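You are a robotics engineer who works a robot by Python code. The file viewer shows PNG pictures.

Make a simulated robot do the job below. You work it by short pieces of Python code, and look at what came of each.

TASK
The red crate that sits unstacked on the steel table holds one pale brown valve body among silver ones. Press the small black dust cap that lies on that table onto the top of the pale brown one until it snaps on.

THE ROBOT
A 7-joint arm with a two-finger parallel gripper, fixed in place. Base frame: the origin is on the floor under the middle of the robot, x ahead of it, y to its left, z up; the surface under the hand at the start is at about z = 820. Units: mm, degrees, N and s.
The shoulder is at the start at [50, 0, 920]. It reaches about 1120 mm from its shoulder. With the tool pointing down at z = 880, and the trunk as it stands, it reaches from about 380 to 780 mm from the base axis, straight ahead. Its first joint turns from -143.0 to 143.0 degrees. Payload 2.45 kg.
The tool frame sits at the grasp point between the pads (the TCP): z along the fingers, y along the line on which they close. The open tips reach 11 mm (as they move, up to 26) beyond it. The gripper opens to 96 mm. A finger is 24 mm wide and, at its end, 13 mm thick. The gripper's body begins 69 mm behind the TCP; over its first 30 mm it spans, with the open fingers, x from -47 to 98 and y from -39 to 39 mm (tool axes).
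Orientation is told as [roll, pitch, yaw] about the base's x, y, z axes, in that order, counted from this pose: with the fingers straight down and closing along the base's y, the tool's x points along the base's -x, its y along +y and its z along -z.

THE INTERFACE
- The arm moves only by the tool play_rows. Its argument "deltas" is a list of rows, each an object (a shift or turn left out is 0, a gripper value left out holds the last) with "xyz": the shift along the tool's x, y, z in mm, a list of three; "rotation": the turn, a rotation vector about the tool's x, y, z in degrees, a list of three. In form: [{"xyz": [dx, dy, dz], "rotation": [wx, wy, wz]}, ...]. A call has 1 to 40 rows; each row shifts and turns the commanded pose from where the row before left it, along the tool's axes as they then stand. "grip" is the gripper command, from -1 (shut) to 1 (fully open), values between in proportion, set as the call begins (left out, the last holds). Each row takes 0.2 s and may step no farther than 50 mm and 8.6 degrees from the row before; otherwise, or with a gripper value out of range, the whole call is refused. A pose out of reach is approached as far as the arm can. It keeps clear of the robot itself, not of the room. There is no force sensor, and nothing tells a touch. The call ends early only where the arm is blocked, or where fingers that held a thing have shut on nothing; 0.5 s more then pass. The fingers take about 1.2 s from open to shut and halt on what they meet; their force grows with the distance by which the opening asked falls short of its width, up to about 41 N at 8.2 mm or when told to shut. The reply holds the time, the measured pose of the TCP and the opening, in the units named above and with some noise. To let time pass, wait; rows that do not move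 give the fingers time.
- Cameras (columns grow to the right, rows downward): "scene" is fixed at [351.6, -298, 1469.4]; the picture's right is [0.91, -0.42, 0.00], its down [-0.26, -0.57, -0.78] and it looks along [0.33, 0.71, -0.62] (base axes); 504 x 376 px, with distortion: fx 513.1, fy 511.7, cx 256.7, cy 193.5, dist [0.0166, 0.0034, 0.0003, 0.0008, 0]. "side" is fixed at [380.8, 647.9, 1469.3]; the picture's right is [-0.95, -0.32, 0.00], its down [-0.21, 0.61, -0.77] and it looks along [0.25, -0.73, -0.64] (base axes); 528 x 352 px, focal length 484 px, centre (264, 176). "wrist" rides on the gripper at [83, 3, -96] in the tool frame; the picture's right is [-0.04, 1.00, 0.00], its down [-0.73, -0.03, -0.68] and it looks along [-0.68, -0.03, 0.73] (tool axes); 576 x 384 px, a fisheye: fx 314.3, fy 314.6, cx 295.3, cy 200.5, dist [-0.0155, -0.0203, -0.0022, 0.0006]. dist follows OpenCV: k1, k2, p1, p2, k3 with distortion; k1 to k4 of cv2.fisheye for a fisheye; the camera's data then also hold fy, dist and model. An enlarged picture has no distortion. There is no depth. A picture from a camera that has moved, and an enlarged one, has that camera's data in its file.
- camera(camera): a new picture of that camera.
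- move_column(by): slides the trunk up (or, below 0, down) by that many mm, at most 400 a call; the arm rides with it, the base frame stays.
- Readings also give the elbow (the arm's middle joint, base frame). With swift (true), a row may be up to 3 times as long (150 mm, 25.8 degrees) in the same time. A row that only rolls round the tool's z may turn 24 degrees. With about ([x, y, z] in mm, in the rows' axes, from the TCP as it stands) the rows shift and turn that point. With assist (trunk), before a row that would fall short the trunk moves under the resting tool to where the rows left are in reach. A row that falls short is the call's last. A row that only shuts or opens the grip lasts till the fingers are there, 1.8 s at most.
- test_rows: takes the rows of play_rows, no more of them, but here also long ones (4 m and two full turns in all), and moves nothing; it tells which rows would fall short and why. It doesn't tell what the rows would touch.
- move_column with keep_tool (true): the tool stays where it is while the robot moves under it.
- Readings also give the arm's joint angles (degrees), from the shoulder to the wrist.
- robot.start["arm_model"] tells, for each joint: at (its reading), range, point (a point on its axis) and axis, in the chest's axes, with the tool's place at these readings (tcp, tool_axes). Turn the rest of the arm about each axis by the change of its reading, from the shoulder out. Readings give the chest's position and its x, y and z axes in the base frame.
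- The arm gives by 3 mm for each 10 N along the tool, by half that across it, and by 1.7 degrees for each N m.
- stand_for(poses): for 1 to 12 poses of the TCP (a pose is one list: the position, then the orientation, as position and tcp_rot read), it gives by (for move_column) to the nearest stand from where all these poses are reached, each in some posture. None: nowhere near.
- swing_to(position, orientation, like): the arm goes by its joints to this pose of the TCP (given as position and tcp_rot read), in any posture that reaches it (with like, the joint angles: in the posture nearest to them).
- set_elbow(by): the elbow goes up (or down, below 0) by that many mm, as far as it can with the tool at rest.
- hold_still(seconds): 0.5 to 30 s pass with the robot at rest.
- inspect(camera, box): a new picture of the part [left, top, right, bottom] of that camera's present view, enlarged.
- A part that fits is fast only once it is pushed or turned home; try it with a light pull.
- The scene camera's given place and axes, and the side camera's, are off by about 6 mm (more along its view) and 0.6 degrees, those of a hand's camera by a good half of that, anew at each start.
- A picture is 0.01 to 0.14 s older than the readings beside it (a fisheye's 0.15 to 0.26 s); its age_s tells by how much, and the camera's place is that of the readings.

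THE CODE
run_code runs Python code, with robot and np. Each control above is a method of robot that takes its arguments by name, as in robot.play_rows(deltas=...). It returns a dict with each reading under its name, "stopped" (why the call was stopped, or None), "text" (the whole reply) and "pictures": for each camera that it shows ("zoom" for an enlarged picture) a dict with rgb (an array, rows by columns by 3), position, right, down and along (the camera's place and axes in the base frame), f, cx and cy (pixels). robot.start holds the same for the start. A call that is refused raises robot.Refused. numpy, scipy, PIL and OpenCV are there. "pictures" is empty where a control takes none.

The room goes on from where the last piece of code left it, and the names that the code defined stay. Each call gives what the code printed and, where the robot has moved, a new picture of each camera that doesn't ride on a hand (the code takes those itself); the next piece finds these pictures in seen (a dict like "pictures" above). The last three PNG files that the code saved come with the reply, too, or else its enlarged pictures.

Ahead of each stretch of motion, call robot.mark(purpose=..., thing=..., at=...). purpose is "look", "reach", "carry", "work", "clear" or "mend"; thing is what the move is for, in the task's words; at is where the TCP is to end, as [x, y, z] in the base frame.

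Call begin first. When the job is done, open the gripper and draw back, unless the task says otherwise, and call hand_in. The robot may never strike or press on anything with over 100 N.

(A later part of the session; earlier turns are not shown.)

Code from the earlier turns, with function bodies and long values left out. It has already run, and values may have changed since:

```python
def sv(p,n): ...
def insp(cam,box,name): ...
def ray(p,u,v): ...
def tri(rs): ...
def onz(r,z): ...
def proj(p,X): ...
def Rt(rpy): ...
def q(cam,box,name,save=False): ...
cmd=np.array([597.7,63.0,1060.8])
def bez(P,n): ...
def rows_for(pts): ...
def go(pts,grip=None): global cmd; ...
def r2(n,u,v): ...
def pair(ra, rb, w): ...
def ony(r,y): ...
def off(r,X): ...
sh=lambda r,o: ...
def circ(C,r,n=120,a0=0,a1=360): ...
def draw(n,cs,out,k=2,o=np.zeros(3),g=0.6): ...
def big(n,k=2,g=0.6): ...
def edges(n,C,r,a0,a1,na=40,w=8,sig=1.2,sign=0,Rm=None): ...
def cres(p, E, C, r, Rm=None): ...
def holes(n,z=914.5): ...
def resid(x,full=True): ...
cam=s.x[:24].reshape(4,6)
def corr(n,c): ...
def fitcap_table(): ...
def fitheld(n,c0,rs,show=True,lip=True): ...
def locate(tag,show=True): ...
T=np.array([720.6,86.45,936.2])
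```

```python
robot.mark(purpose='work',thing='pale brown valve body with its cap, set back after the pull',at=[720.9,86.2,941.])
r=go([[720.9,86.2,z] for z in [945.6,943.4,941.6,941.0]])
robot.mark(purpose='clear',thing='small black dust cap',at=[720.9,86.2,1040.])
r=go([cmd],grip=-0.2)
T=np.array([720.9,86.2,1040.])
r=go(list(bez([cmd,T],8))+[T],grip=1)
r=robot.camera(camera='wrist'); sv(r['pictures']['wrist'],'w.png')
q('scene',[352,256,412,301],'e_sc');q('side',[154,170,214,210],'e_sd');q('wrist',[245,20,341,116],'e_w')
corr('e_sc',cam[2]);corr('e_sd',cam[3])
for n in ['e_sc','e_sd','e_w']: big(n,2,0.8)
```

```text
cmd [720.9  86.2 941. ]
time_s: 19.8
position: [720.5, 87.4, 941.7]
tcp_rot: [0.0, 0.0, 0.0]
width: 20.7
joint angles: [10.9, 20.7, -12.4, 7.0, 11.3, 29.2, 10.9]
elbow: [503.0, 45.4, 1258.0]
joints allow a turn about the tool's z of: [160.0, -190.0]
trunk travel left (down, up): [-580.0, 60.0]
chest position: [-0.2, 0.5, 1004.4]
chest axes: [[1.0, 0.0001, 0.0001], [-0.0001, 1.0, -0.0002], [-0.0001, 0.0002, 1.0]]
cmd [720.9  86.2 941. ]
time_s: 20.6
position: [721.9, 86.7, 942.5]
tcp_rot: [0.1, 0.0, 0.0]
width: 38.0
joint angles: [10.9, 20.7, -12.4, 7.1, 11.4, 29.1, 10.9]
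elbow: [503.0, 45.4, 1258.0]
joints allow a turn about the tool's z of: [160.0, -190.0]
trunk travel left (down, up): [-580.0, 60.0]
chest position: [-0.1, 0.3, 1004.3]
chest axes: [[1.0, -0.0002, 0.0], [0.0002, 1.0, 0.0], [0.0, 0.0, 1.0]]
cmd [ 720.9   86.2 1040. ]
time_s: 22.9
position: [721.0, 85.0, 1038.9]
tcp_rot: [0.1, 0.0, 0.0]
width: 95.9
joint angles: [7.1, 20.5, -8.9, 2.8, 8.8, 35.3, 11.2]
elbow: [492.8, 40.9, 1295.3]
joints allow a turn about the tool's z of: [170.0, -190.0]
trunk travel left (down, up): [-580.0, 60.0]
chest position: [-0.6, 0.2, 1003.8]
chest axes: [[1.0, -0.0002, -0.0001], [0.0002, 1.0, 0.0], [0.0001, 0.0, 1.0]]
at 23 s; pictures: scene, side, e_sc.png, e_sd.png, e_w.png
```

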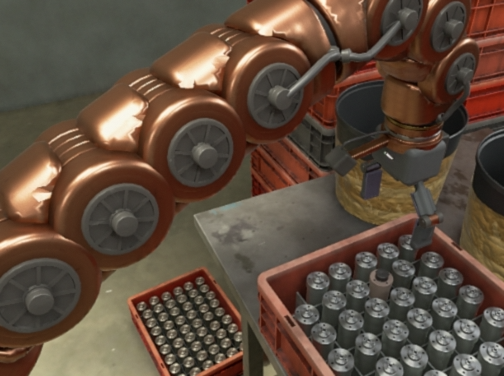

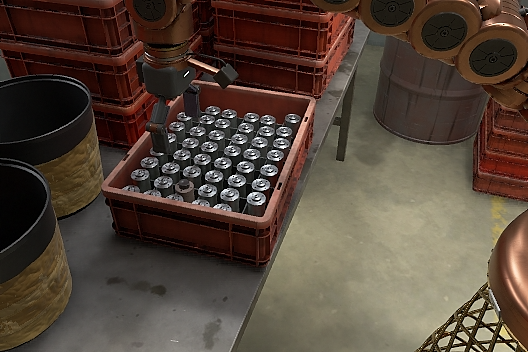

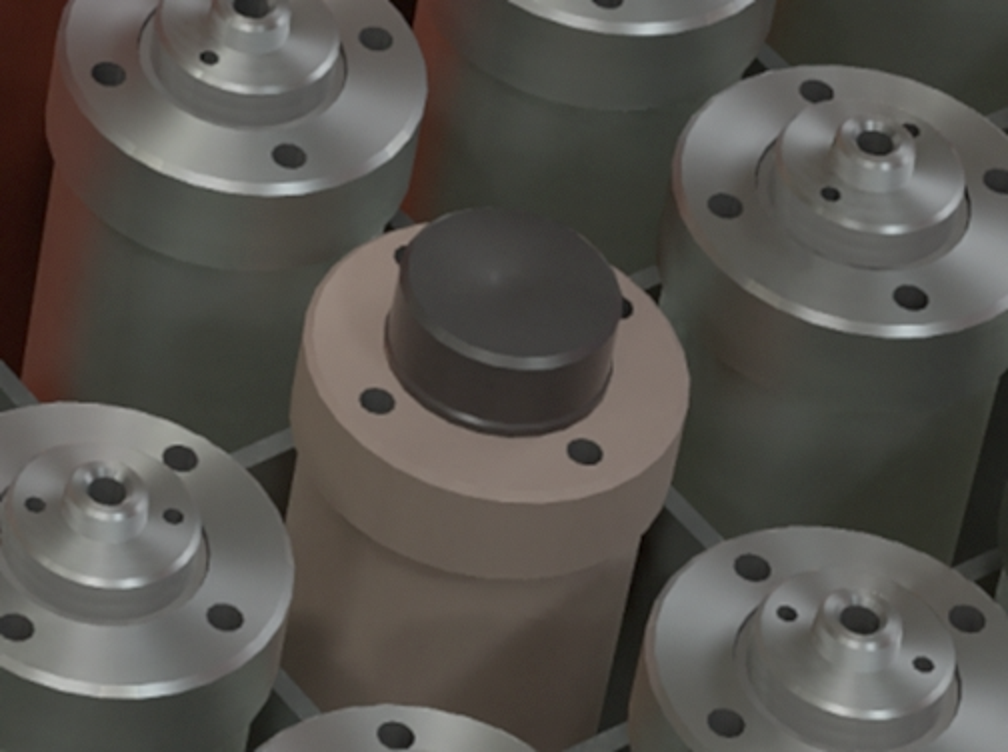

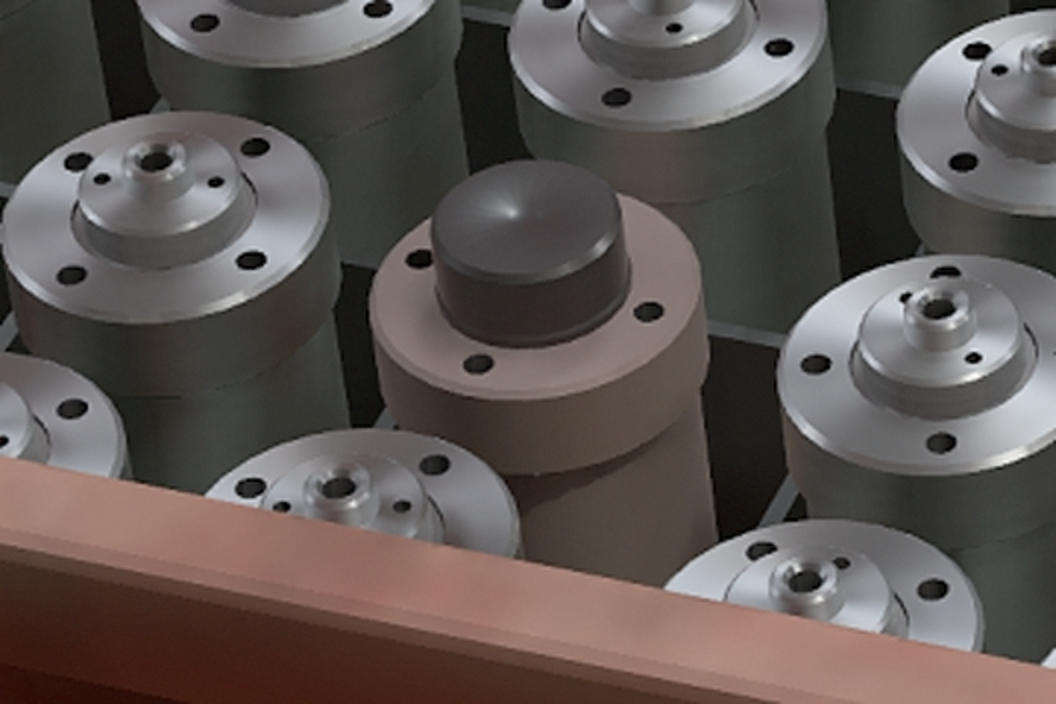

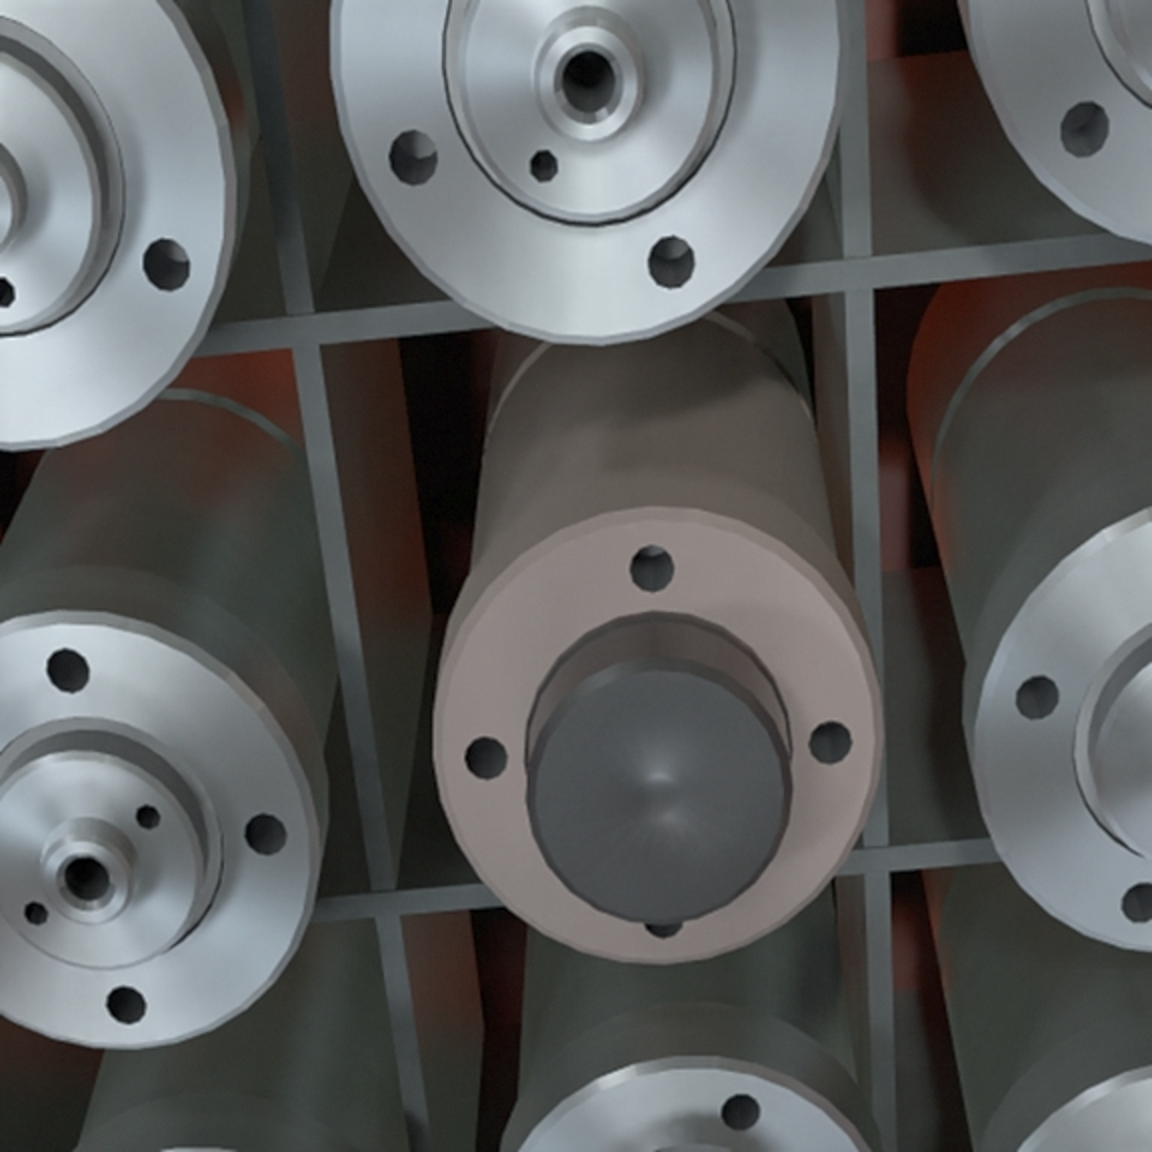

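Request:
hand_in()

```text
Handed in.
```

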